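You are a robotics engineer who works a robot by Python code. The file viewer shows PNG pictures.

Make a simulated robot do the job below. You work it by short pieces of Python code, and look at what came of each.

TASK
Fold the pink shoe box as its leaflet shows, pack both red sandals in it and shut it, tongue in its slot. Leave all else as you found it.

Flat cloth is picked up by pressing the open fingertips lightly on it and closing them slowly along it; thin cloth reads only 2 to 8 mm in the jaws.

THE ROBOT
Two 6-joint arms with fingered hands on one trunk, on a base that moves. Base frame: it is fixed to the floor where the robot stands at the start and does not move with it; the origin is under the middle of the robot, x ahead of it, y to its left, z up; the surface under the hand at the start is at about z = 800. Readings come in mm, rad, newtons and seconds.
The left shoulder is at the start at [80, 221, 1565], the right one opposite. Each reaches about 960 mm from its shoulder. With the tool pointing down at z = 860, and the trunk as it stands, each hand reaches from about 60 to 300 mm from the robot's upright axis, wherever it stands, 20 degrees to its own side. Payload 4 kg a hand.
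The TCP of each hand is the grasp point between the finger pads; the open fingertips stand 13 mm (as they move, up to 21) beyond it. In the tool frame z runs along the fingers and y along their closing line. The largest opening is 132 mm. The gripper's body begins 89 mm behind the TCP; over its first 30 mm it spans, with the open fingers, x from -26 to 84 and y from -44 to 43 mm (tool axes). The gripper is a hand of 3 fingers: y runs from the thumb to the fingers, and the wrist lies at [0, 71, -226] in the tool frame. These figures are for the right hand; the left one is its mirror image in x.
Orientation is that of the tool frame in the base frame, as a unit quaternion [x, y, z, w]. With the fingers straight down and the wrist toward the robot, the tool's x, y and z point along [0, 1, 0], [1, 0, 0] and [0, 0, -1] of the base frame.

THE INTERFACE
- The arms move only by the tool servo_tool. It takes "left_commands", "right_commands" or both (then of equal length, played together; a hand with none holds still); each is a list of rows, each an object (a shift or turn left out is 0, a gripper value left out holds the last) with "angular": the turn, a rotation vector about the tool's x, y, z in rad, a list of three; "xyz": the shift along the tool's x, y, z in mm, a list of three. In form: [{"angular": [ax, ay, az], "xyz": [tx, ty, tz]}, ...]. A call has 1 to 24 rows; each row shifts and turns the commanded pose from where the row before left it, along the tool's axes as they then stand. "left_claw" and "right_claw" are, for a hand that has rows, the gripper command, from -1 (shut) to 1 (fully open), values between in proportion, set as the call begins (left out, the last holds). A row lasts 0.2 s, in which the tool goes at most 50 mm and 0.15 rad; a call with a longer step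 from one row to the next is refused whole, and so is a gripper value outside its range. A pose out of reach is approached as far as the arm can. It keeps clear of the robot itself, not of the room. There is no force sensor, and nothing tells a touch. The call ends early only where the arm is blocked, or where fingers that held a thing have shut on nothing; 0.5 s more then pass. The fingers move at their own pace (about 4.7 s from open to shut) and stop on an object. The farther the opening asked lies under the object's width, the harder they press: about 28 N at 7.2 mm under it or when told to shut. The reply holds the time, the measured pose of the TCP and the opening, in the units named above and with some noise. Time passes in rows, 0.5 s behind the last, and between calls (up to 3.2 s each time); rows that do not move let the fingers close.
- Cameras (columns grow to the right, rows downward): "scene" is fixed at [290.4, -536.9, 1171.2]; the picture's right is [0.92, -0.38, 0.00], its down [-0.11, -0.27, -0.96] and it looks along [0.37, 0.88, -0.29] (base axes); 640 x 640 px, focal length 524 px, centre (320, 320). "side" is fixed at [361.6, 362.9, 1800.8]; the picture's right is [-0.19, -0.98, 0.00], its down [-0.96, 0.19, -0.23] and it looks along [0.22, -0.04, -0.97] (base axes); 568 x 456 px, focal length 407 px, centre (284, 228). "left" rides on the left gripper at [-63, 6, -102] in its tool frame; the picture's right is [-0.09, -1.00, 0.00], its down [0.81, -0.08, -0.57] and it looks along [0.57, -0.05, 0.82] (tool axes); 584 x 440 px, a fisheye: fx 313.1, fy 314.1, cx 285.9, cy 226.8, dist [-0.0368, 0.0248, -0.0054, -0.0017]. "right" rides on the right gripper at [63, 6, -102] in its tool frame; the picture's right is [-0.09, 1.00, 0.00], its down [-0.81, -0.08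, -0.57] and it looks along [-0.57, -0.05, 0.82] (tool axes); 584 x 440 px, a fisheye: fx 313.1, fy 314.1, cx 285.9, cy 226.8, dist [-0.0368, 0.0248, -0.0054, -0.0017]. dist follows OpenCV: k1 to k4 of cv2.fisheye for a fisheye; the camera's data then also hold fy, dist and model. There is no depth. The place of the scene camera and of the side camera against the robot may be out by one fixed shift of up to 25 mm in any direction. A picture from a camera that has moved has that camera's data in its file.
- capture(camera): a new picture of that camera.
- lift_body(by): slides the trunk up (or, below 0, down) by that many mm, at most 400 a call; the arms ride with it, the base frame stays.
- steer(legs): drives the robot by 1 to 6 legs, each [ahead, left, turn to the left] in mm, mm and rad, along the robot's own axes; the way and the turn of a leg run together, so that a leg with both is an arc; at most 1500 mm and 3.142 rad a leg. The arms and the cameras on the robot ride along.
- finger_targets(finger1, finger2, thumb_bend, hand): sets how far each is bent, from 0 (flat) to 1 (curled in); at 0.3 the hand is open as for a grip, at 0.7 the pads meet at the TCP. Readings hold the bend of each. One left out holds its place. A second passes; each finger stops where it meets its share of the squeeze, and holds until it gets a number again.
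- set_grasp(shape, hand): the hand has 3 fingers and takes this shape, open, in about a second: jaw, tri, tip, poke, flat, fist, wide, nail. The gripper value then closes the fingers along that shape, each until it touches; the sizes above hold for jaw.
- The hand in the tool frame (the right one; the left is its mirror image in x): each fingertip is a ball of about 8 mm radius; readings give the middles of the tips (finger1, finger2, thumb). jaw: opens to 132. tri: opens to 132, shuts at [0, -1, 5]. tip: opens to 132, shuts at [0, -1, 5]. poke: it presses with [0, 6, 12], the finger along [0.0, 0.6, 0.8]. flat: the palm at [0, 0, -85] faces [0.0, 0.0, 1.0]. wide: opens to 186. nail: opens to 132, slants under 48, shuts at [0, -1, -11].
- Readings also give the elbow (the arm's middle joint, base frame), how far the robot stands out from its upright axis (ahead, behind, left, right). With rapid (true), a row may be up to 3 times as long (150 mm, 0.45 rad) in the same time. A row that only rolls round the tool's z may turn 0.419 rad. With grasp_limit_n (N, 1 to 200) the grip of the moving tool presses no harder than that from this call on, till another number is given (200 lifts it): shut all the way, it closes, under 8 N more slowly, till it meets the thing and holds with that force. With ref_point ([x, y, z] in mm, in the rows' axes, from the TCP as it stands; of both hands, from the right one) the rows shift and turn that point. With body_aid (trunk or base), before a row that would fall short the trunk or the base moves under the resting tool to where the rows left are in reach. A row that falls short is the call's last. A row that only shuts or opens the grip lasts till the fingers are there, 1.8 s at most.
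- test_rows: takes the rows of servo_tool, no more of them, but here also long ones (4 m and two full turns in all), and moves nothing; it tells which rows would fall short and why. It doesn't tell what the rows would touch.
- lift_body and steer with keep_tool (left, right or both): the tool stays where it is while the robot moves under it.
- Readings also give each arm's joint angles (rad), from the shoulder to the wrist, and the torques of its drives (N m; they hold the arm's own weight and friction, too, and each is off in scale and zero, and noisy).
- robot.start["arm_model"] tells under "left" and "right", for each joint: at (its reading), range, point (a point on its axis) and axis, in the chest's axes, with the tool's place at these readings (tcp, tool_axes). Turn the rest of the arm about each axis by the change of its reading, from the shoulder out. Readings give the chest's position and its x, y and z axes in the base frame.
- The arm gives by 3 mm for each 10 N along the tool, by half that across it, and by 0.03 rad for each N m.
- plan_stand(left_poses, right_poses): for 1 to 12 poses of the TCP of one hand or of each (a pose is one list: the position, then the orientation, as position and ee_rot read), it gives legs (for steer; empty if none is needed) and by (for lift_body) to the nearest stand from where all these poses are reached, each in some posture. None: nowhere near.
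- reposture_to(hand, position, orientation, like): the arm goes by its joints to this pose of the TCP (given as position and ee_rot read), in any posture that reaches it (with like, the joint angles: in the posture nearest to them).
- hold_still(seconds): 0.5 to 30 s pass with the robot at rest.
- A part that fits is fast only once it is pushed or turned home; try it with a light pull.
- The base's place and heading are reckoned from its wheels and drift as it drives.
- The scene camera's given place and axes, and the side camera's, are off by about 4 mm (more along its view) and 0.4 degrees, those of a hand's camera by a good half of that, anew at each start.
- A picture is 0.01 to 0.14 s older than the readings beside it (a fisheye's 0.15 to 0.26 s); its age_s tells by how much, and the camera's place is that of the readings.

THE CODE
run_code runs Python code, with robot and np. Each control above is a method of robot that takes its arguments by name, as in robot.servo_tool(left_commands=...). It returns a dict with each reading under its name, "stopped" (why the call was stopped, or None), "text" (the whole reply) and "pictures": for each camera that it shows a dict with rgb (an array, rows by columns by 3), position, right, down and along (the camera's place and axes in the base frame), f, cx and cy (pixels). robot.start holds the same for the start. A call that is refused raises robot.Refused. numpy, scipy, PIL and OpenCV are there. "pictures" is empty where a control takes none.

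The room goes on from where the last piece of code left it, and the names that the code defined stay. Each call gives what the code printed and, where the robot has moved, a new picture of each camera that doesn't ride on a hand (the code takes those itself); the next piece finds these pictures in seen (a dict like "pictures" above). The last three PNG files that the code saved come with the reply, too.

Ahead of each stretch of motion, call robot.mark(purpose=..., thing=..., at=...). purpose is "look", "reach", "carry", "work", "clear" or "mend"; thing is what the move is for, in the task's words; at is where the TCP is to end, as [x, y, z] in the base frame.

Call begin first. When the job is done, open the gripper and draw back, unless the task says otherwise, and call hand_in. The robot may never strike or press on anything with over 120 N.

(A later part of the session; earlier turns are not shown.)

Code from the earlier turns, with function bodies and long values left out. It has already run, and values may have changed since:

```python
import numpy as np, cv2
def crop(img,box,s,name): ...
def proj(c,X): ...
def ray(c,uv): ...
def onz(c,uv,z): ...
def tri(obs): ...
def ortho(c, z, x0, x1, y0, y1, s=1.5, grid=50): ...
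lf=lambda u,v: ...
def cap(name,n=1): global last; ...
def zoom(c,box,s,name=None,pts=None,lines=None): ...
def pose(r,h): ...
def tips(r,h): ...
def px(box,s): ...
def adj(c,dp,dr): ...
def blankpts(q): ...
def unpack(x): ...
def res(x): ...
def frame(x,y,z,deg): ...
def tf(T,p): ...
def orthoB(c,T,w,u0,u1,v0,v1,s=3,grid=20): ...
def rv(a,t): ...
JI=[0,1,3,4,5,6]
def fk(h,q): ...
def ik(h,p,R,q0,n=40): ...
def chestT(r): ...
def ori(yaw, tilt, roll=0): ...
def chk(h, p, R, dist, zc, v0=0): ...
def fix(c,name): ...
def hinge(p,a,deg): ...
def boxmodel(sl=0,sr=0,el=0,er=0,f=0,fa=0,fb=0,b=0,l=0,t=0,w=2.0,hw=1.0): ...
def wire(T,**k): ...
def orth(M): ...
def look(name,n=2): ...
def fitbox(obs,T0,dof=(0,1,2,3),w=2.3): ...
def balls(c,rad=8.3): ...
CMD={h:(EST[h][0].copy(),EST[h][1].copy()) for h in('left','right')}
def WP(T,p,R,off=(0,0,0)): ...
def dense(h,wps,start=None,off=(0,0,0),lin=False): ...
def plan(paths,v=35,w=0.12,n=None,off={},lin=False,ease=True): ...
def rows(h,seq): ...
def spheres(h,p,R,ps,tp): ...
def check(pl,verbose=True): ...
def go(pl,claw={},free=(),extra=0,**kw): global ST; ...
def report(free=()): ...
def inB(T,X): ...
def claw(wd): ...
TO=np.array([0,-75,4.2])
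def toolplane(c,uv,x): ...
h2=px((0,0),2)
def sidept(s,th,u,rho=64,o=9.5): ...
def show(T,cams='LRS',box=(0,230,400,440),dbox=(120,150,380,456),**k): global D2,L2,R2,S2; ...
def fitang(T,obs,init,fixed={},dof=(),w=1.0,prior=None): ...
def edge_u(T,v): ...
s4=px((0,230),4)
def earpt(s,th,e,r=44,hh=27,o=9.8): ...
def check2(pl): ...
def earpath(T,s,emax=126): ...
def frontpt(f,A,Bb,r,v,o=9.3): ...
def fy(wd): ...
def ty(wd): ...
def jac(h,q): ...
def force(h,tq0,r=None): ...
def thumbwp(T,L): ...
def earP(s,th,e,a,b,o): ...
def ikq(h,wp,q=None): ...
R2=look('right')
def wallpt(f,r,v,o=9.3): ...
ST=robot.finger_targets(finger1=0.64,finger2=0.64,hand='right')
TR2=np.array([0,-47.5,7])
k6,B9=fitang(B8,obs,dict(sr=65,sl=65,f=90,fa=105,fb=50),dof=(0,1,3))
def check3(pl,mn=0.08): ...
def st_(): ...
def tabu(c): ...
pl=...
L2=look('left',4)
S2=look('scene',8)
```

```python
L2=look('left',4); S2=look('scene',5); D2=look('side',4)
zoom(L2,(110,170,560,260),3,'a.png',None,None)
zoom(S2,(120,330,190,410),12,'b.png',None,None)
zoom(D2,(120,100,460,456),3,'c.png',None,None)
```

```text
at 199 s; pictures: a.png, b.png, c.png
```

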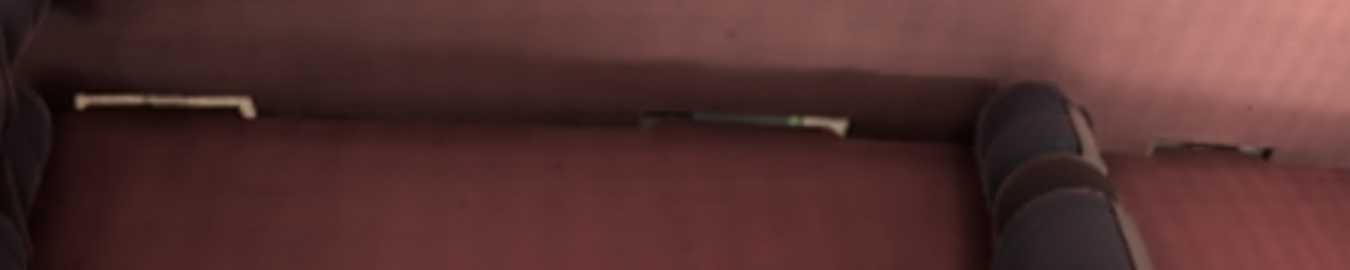

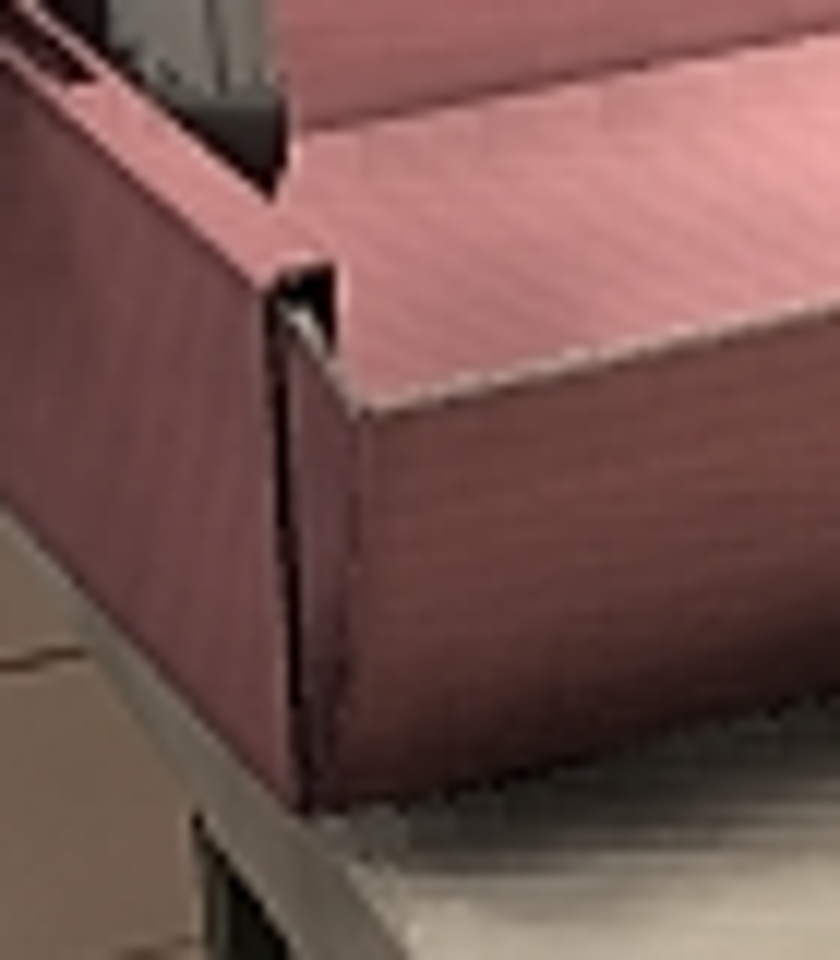

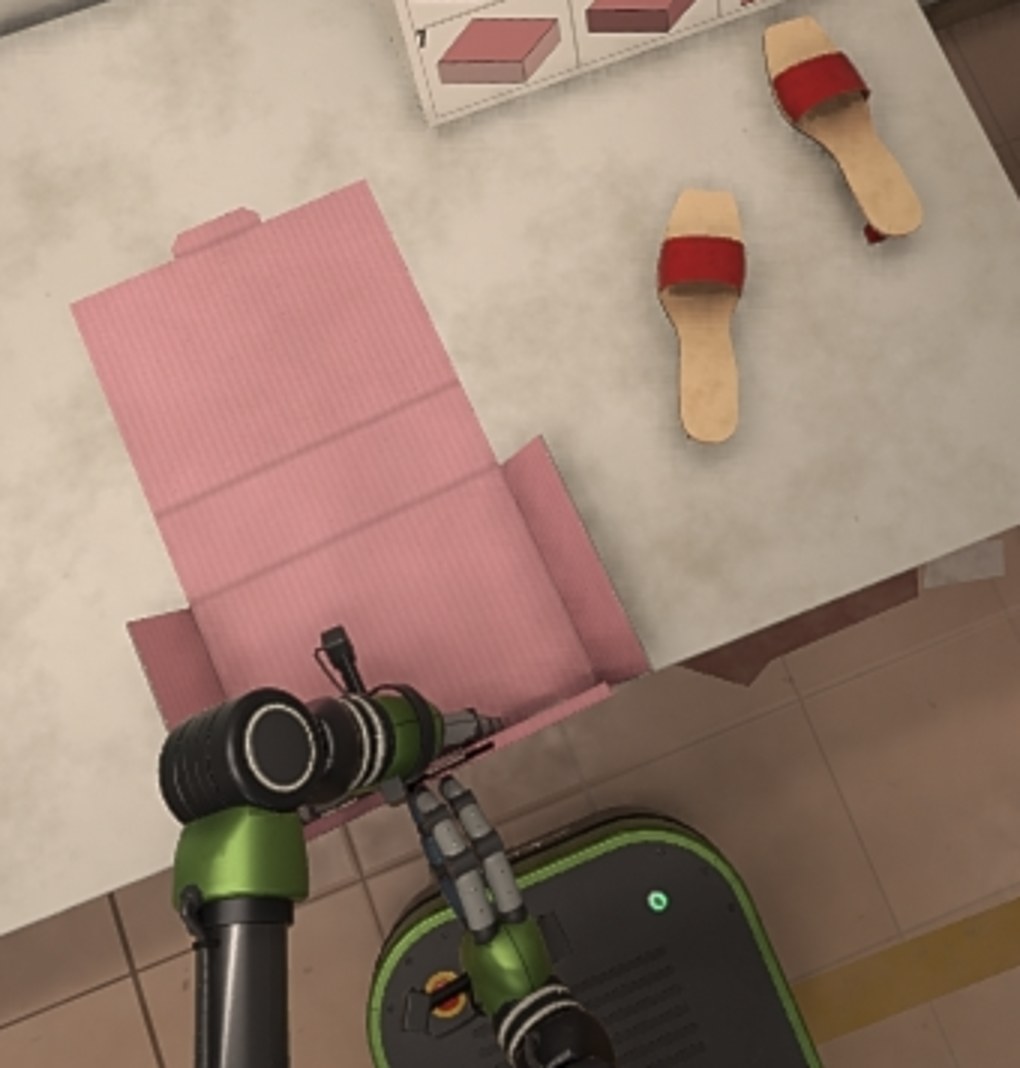

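```python
d3=px((120,100,460,456),3); s12=px((120,330,190,410),12)
obs=[(D2,'lid',2,d3(71,304)),(D2,'lid',3,d3(366,180)),(S2,'lid',3,s4(1485,439)),(S2,'lid',2,s4(1198,325)),
     (S2,'sideR',2,s4(1053,437)),(S2,'sideL',2,s4(749,279)),(D2,'sideR',2,d3(542,434)),(D2,'sideL',2,d3(127,623))]
k,B10=fitang(B9,obs,dict(sl=63,sr=63),dof=(0,1,3),w=2.0)
print(inB(B9,B10[:3,3]), [edge_u(B10,v) for v in(-136,-43,0,110,136)])
print(ST['right_fingertips'],ST['right_joint angles'],ST['left_joint angles'])
print(ty(56),fy(56),ty(12),fy(12))
for h in('left','right'):
    m=robot.start['arm_model'][h]
    print(h,m if not isinstance(m,dict) else {a:b for a,b in m.items()})
zoom(D2,(230,40,420,160),6,'a.png'); zoom(S2,(330,150,640,400),4,'b.png')
```

```text
{'sl': 62.0, 'sr': 62.8} [295.17 392.73 800.    13.03] res [-0.   0.1  0.1 -0.4  0.1  0.   0.2 -0.1  0.2  0.3 -0.5 -0.3 -0.4  0.3  0.1 -0. ]
[5.62 0.93 0.  ] [np.float64(-0.4980864323274119), np.float64(5.285798516191825), np.float64(7.960067900991042), np.float64(14.801222141175082), np.float64(16.418222234309496)]
[[12.1, 21.3, 6.0], [-11.6, 10.1, 4.6], [-0.3, -50.3, 6.1]] [-1.124, -0.182, 0.0, 1.15, -1.159, -0.635, 2.082] [-0.281, 0.161, 0.0, 1.124, 0.728, -1.337, 1.705]
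[  0. -37.   4.] [ 0.   36.17  5.5 ] [  0. -15.   4.] [ 0.   14.04  5.5 ]
left {'at': [0.6826, 0.37629, 0.0, 1.09799, -0.46321, -2.00538, -0.76463], 'range': [[-1.8675, 1.8675], [-1.15192, 2.16421], [0.0, 0.0], [0.03491, 2.56563], [-2.86234, 2.86234], [-2.00713, 2.00713], [-3.00197, 3.00197]], 'point': [[75.1, 218.1, 104.3], [75.4, 218.2, 0.7], [107.8, 244.5, -103.8], [210.7, 328.0, -333.5], [292.5, 394.5, -381.5], [472.2, 540.6, -403.1], [427.5, 540.7, -457.0]], 'axis': [[-0.0029, -0.0017, 1.0], [0.6309, -0.7759, 0.0006], [0.0, 0.0, 0.0], [0.6309, -0.7759, 0.0006], [-0.7726, -0.6281, 0.0931], [0.5323, -0.7206, -0.4443], [0.6392, -0.002, 0.769]], 'slides': [False, False, False, False, False, False, False], 'tcp': [402.6, 541.1, -629.1], 'tool_axes': [[0.0001, 1.0, 0.0025], [1.0, -0.0001, 0.0047], [0.0047, 0.0025, -1.0]]}
right {'at': [-0.47473, 0.83025, 0.0, 0.57352, 0.33214, -2.02074, 0.52412], 'range': [[-1.8675, 1.8675], [-1.15192, 2.16421], [0.0, 0.0], [0.03491, 2.56563], [-2.86234, 2.86234], [-2.00713, 2.00713], [-3.00197, 3.00197]], 'point': [[75.1, -223.6, 103.6], [75.4, -223.4, 0.0], [149.5, -185.3, -75.6], [345.0, -84.8, -224.0], [435.6, -38.3, -279.2], [639.7, 66.6, -317.1], [594.9, 66.8, -371.0]], 'axis': [[0.0029, 0.0017, -1.0], [0.4572, -0.8894, -0.0001], [0.0, 0.0, 0.0], [0.4572, -0.8894, -0.0001], [0.8775, 0.4511, -0.1629], [0.3849, -0.865, -0.3219], [-0.6393, 0.0016, -0.7689]], 'slides': [False, False, False, False, False, False, False], 'tcp': [570.0, 67.1, -543.1], 'tool_axes': [[-0.0001, 1.0, 0.0022], [1.0, 0.0001, 0.0045], [0.0045, 0.0022, -1.0]]}
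at 199 s; pictures: a.png, b.png
```

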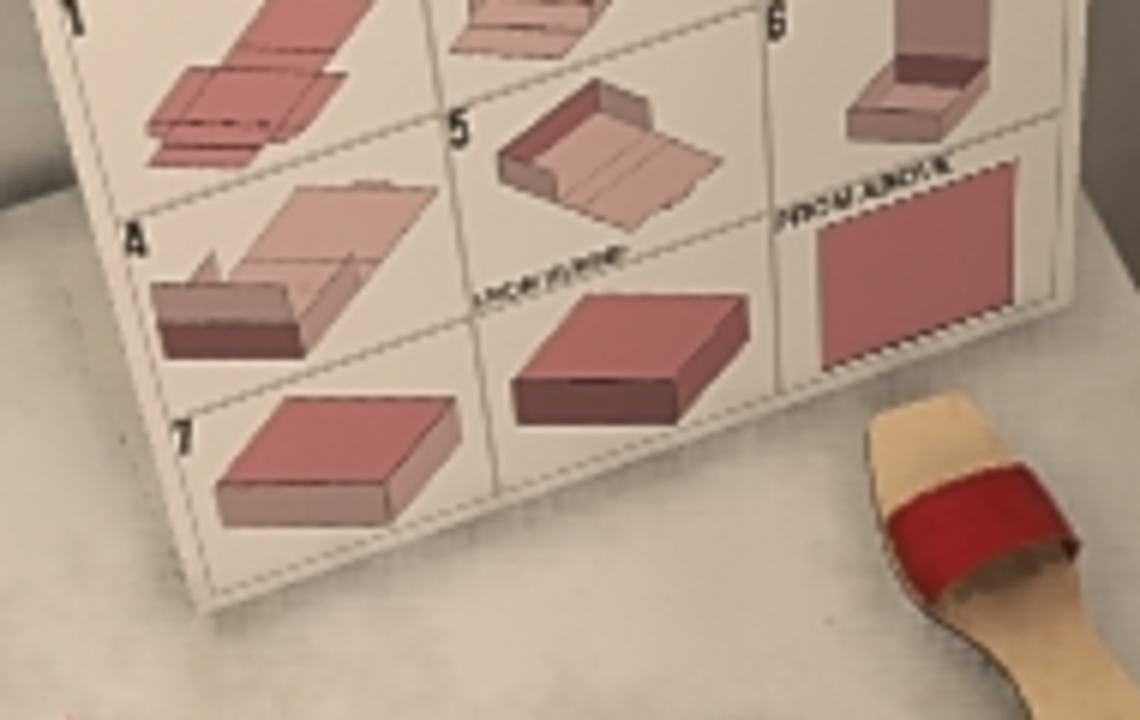

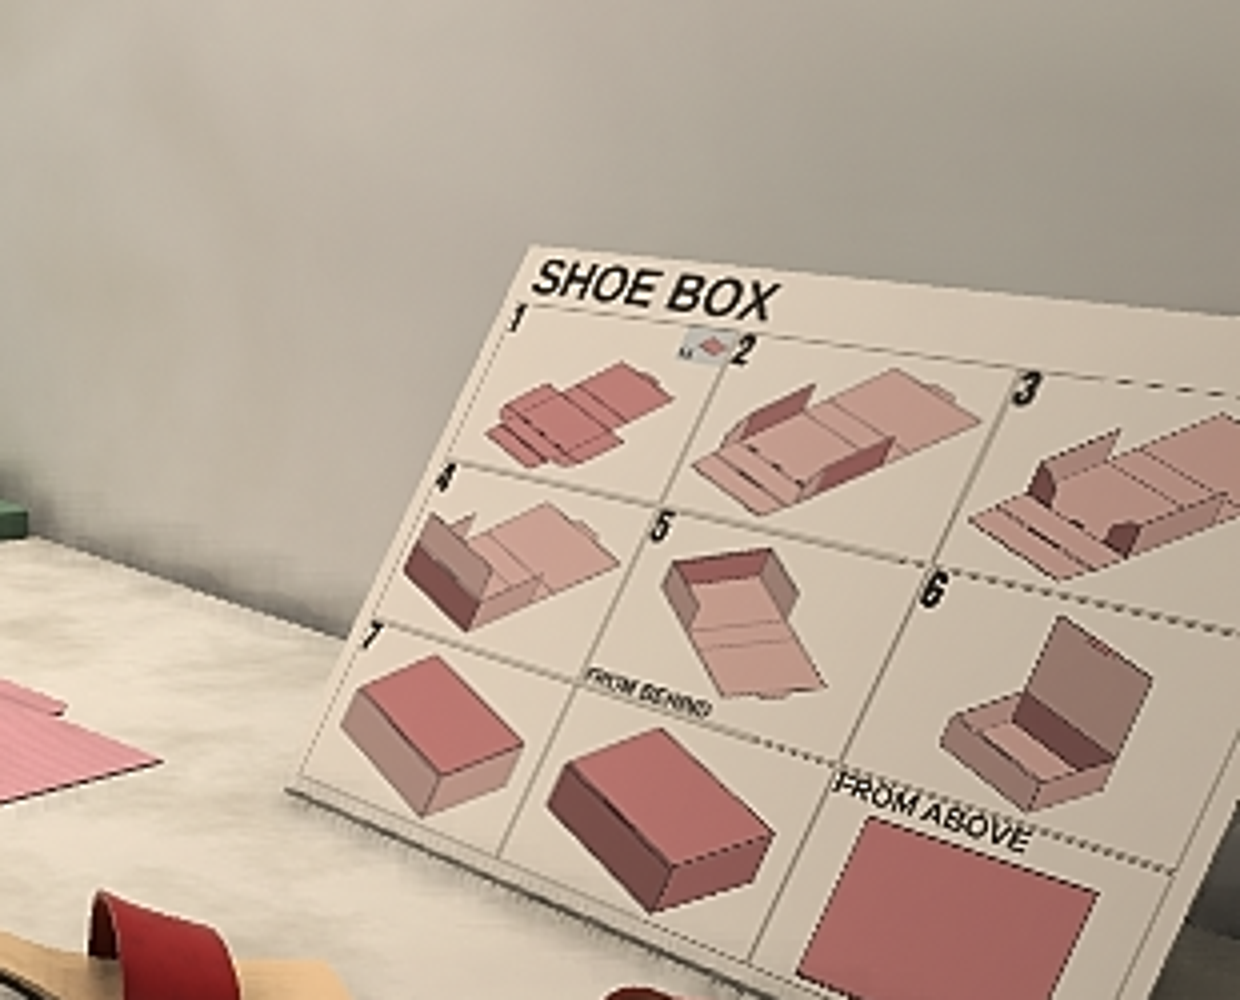

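```python
FM=fy(56)
print(inB(B9,CMD['right'][0]+CMD['right'][1]@FM))
wps=[WP(B9,(-7,6,94),ori(0,80,8),FM),WP(B9,(-2,8,93),ori(0,72,0),FM)]
pl=plan({'right':wps},n=8,off={'right':FM})
cl=check3(pl)
if cl>-50:
    robot.mark(purpose='reach',thing='top strip of the shoe box front wall',at=wps[-1][0].tolist())
    go(pl,claw={'right':claw(56)}); st_()
    show(None,'LRS')
```

```text
[-1.62  3.55 90.98]
right n 8 margin [0.75 0.93 1.14 1.78 1.04 1.03] err 0.000 dq 0.14 end [-1.08 -0.22  1.4  -0.58 -0.96  1.31]
arm-arm clearance 4 at row 0 (np.int64(0), np.int64(6))
every row is in reach
left p [302.4 423.9 813.6] dev [4.4 1.  2.7] [13. -6. -4.] w 131.6 tq [-1.83  1.99  0.59  1.27 -1.75  0.68]
right p [267.9 395.9 859.2] dev [-2.3  1.8 -1.1] [31. -0. -7.] w 26.8 tq [ 1.86  5.63  5.81 -0.62  0.04 -0.07]
t 200.9 chest z 1534.6
L [[36.0, 102.9, 8.3], [13.5, 107.2, 12.6], [13.1, -48.2, 9.4]] F [-9.1 -1.6 -3.3]
R [[-8.1, 21.1, 79.0], [-12.3, -2.4, 67.8], [-24.1, 10.8, 29.3]] [0.61, 0.69, 0.58]
at 203 s; pictures: scene, side, a.png, b.png, c.png
```

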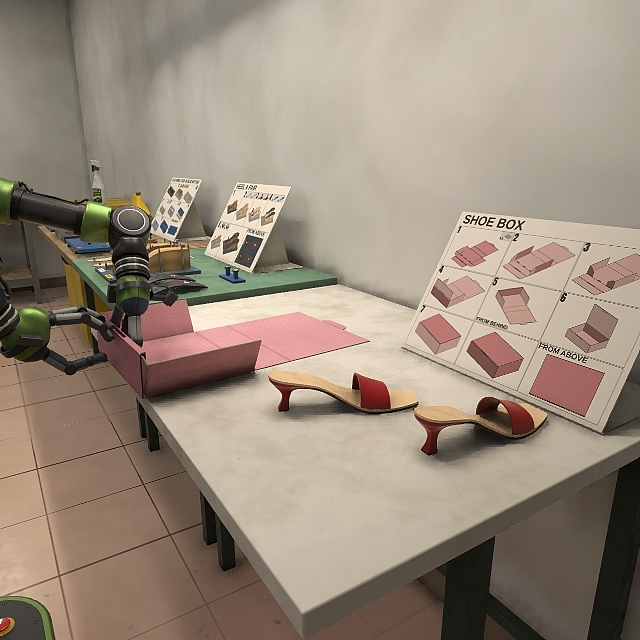

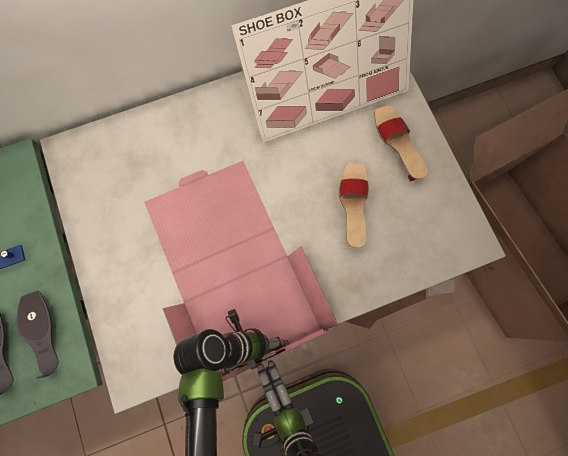

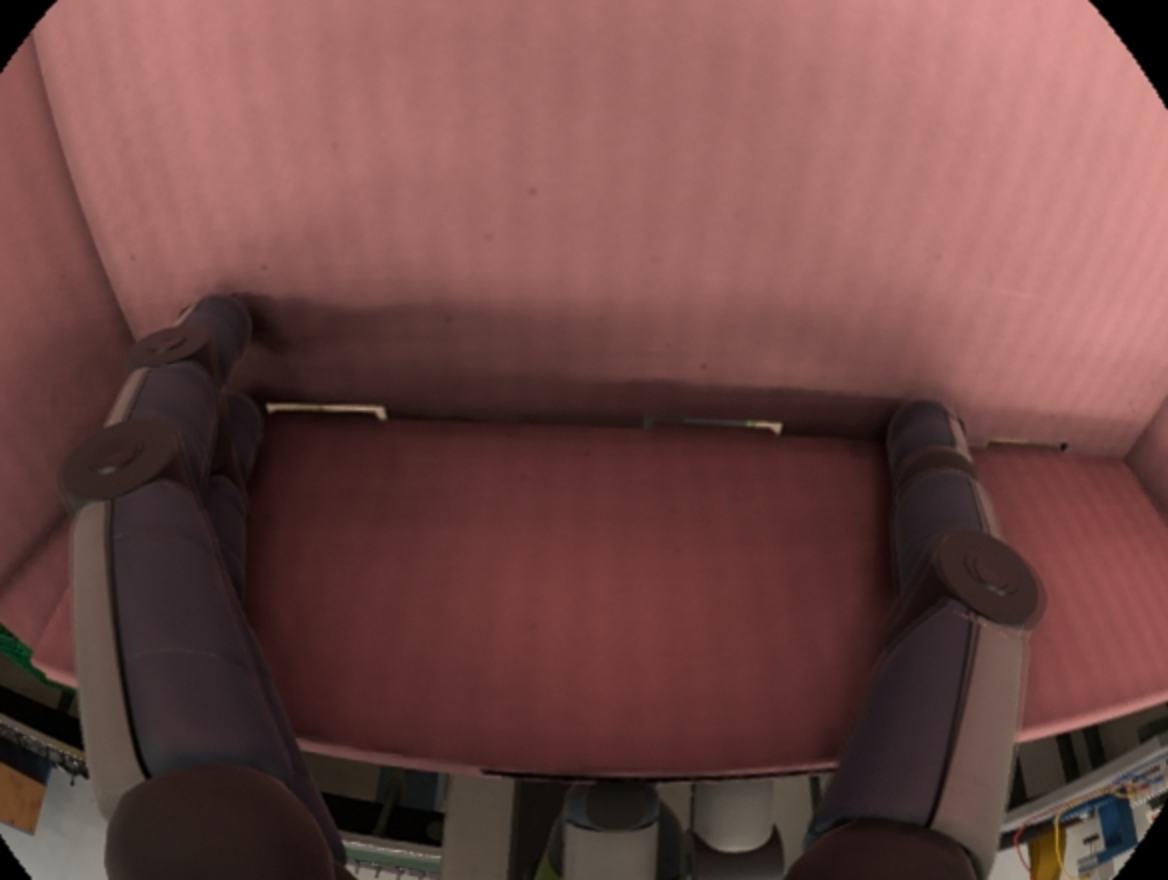

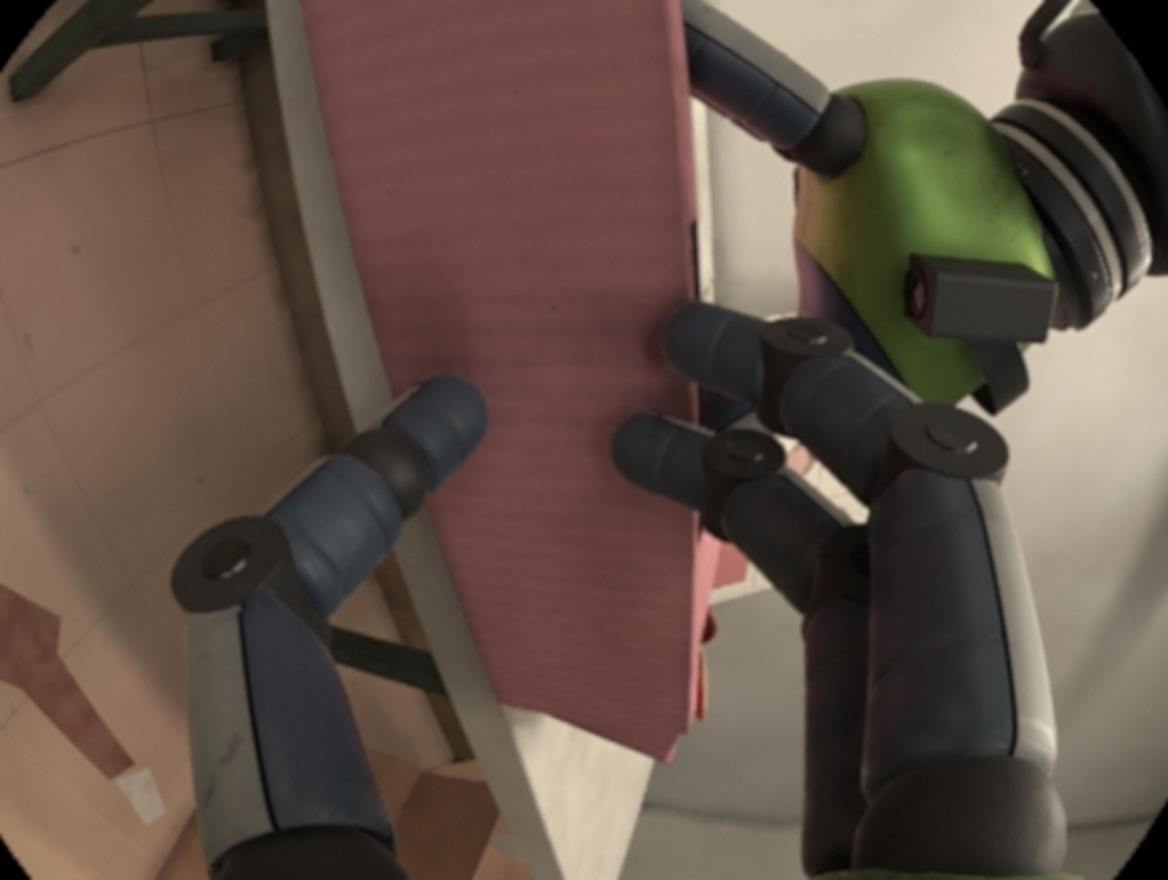

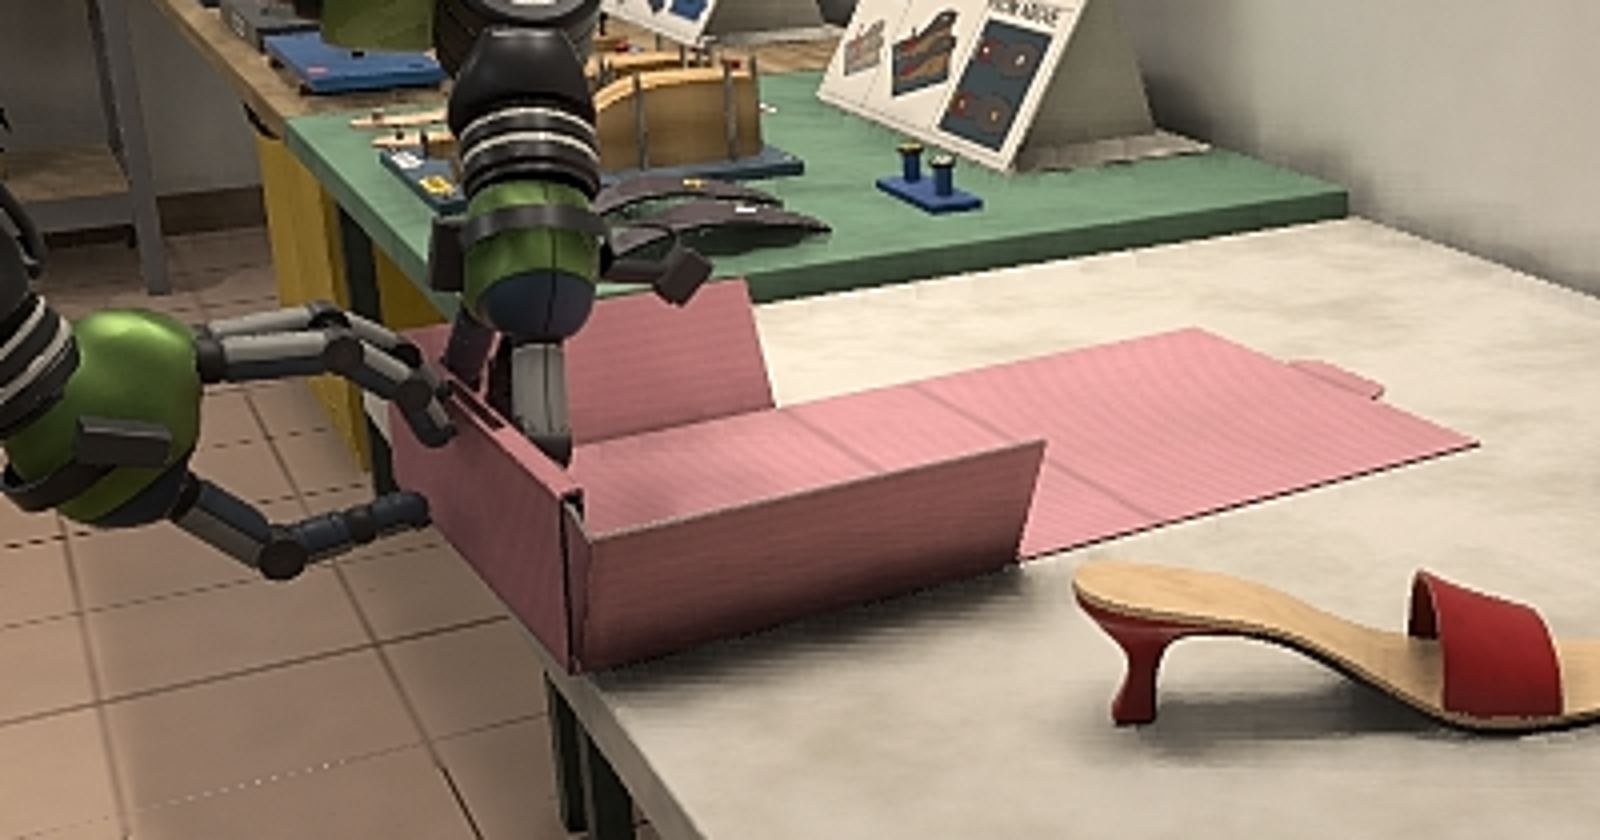

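```python
robot.mark(purpose='reach',thing='top strip of the shoe box front wall',at=CMD['right'][0].tolist())
ST=robot.finger_targets(finger1=0.54,finger2=0.54,thumb_bend=0.5,hand='right')
report(); st_(); print(ST['right_fingertips'])
show(None,'LRS')
```

```text
left p [301.2 423.2 814.4] dev [3.2 0.3 3.5] [ 4. -3. -5.] w 131.0 tq [-1.08  3.38  1.11 -0.23 -0.51  0.24]
right p [272.3 395.4 858.9] dev [ 2.1  1.3 -1.4] [ 23.   5. -14.] w 61.2 tq [-0.23  2.94  6.66 -0.67  0.04 -0.06]
t 205.8 chest z 1534.4
L [[34.8, 102.5, 8.5], [11.6, 102.0, 11.6], [12.6, -44.6, 9.5]] F [-3.4  1.1 -7.8]
R [[-0.0, 20.1, 89.9], [-0.5, -3.9, 90.1], [-24.9, 9.6, 19.0]] [0.54, 0.54, 0.5]
[[12.3, 34.1, 5.6], [-11.7, 34.8, 5.2], [-0.2, -40.7, 3.9]]
at 206 s; pictures: scene, side, a.png, b.png, c.png
```

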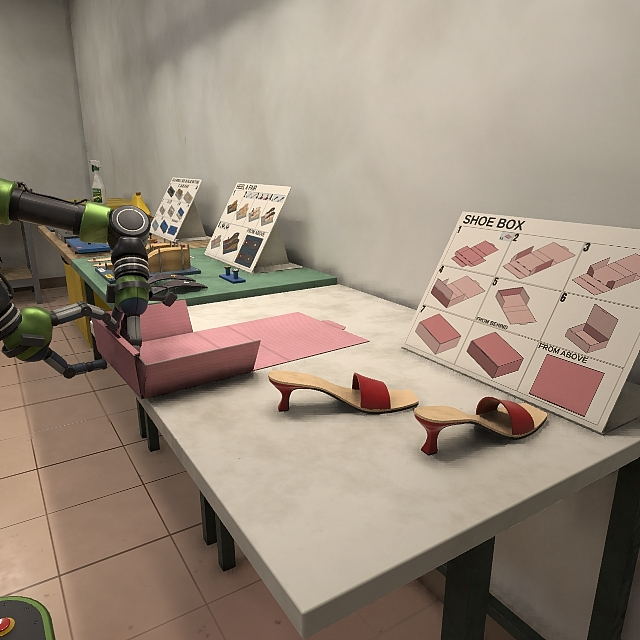

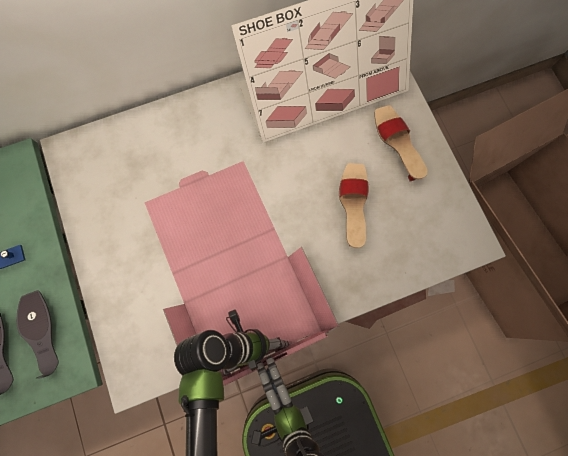

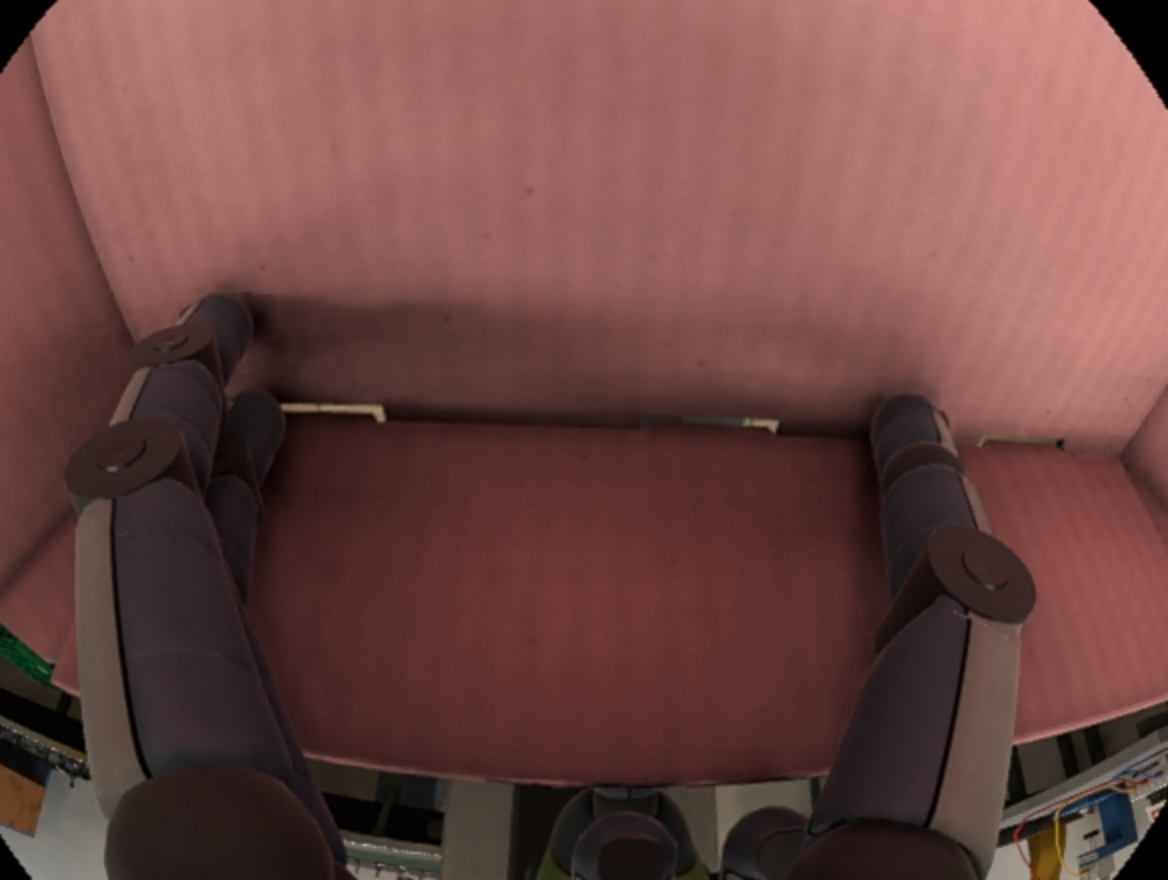

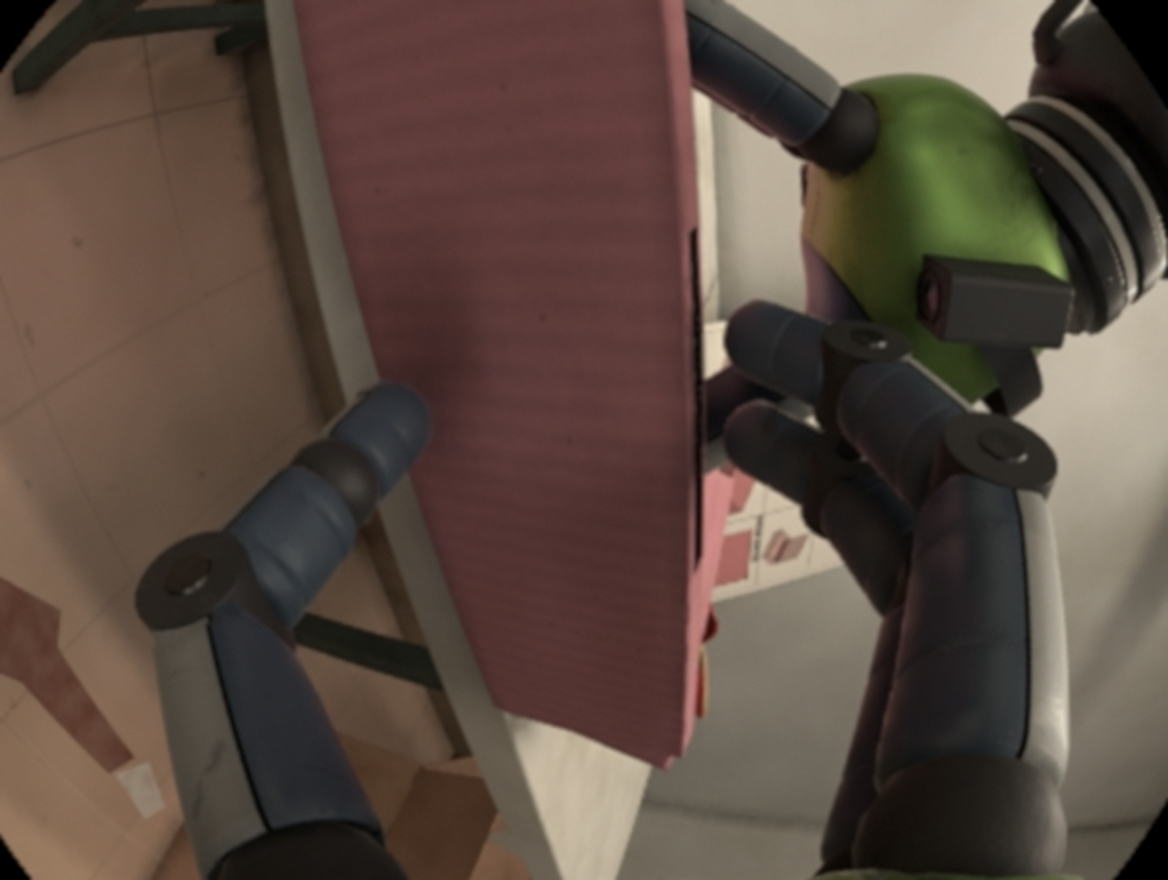

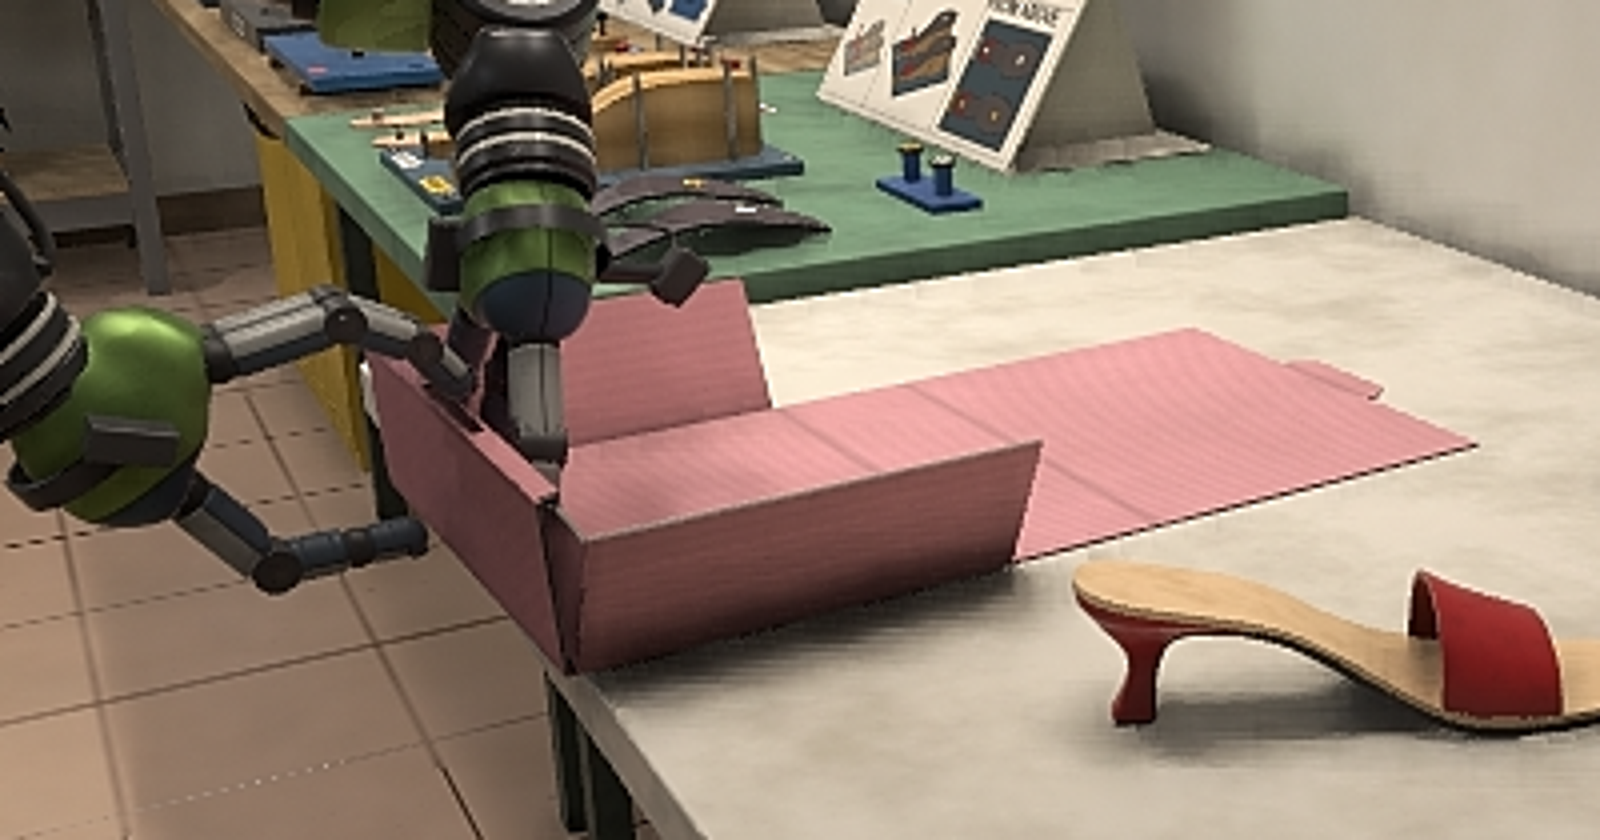

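```python
obs=[(S2,'lid',3,s4(1479,444)),(S2,'lid',2,s4(1193,327)),(S2,'sideR',2,s4(1043,441)),(S2,'sideL',2,s4(742,280)),
     (R2,'front',0,h2(498,706)),(R2,'front',3,h2(668,769)),(S2,'front',0,s4(566,675)),(S2,'front',3,s4(542,503))]
k,B10=fitang(B9,obs,dict(sl=63,sr=63,f=83),dof=(0,1,3),w=1.0)
print(inB(B9,B10[:3,3]))
W=wire(B10,**k,el=90,er=90,fa=90,fb=92)
zoom(S2,(90,300,190,410),10,'a.png',list(tips(ST,'right')),W); zoom(S2,(90,300,190,410),10,'b.png'); zoom(R2,(0,0,584,440),2,'c.png',list(tips(ST,'right')),W)
```

```text
{'sl': 65.5, 'sr': 64.2, 'f': 82.1} [290.35 389.87 800.    13.05] res [ 0.2 -0.1 -0.   0.3  0.2 -0.2 -0.2 -0.4 -0.6  0.1  3.9 -0.3  0.9  0.6 -4.6  1.4]
[ 0.27 -0.75  0.  ]
at 206 s; pictures: a.png, b.png, c.png
```

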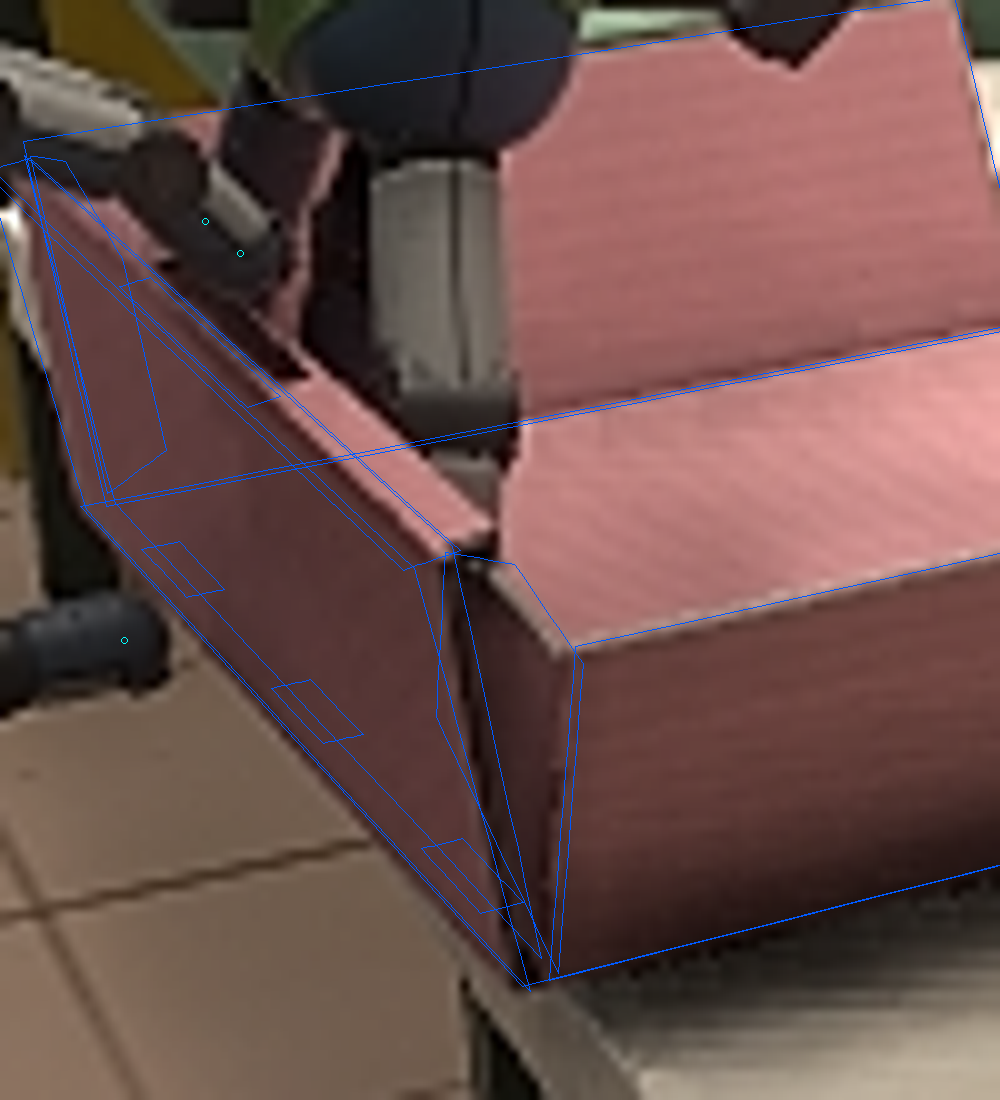

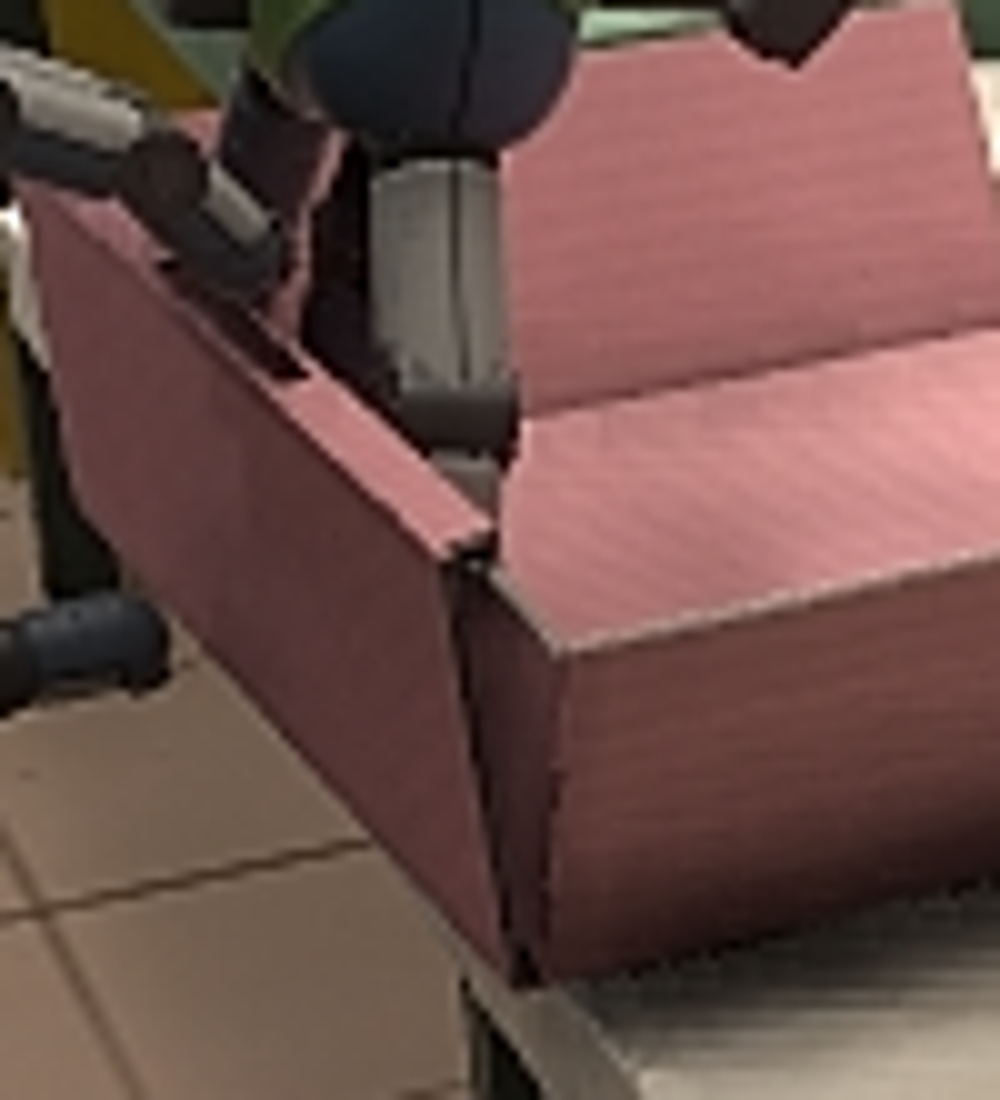

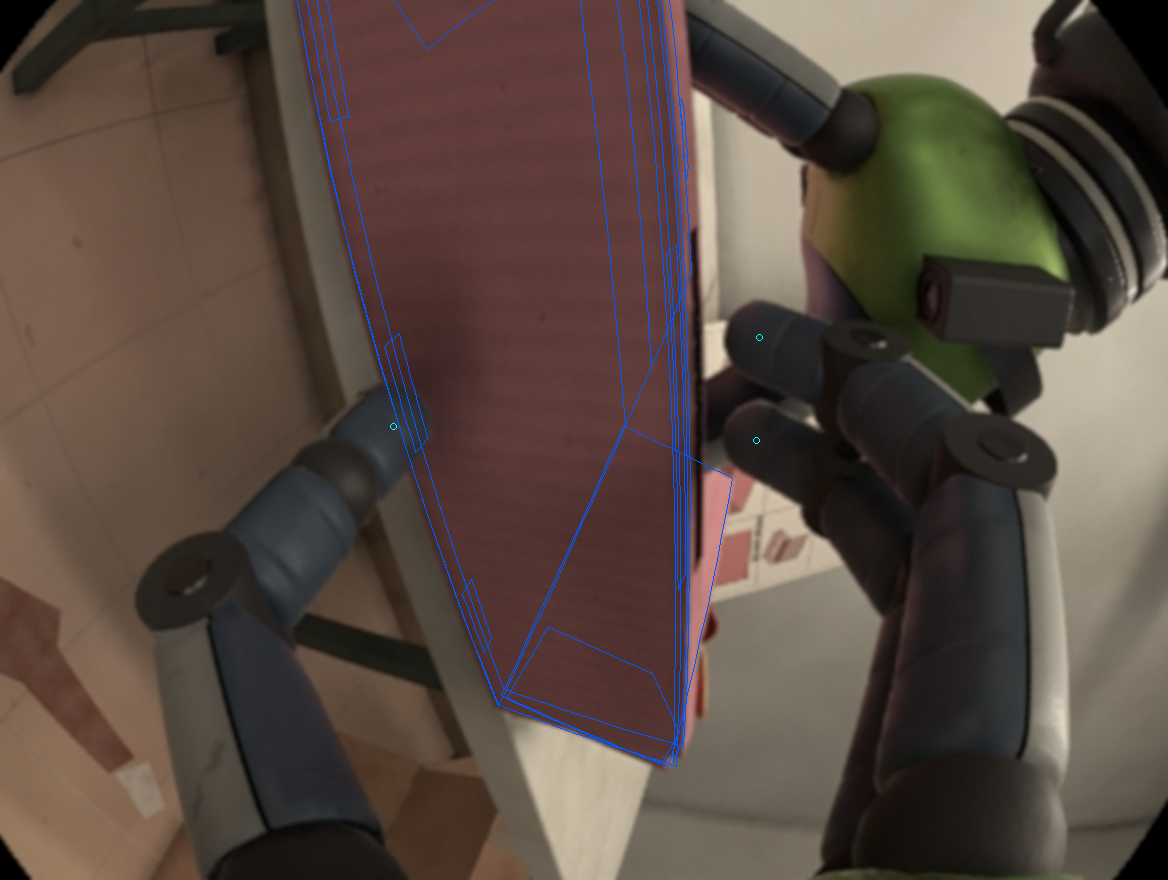

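```python
FM=np.array([0.3,34.5,5.4]); TR0=np.array(ST['right_joint torques'])[JI]
print(inB(B9,CMD['right'][0]+CMD['right'][1]@FM))
wps=[WP(B9,(-2.5,8,84),ori(0,72,0),FM),WP(B9,(0,8,80),ori(0,72,0),FM),WP(B9,(6,8,78),ori(0,72,0),FM)]
pl=plan({'right':wps},n=6,off={'right':FM})
cl=check3(pl)
if cl>-50:
    robot.mark(purpose='work',thing='shoe box front wall: press the tabs into the floor slots',at=wps[-1][0].tolist())
    go(pl); st_(); print(force('right',TR0))
    show(None,'LR '); S2=look('scene',4); zoom(S2,(90,300,190,410),10,'c.png')
```

```text
[-2.61  8.3  91.44]
right n 6 margin [0.79 0.94 1.17 2.27 1.05 1.67] err 0.000 dq 0.02 end [-1.05 -0.19  1.33 -0.6  -0.91  1.31]
arm-arm clearance -2 at row 0 (np.int64(0), np.int64(6))
every row is in reach
left p [301.2 424.1 815. ] dev [3.2 1.2 4.1] [ 6. -5. -6.] w 131.6 tq [-1.62  3.12  1.18  0.83 -0.88  0.4 ]
right p [278.3 397.3 850.2] dev [-0.3  1.5  3.3] [ 29.  -4. -14.] w 63.0 tq [ 0.38  0.47  1.07  1.24 -0.23 -0.02]
t 207.4 chest z 1534.5
L [[35.6, 103.4, 8.5], [12.4, 106.3, 14.0], [13.1, -44.7, 10.3]] F [-5.6 -1.8 -6. ]
R [[6.4, 20.7, 83.5], [4.9, -4.1, 82.9], [-18.2, 10.2, 10.2]] [0.53, 0.53, 0.5]
[  7.15   1.83 -17.79]
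at 208 s; pictures: scene, side, a.png, b.png, c.png
```

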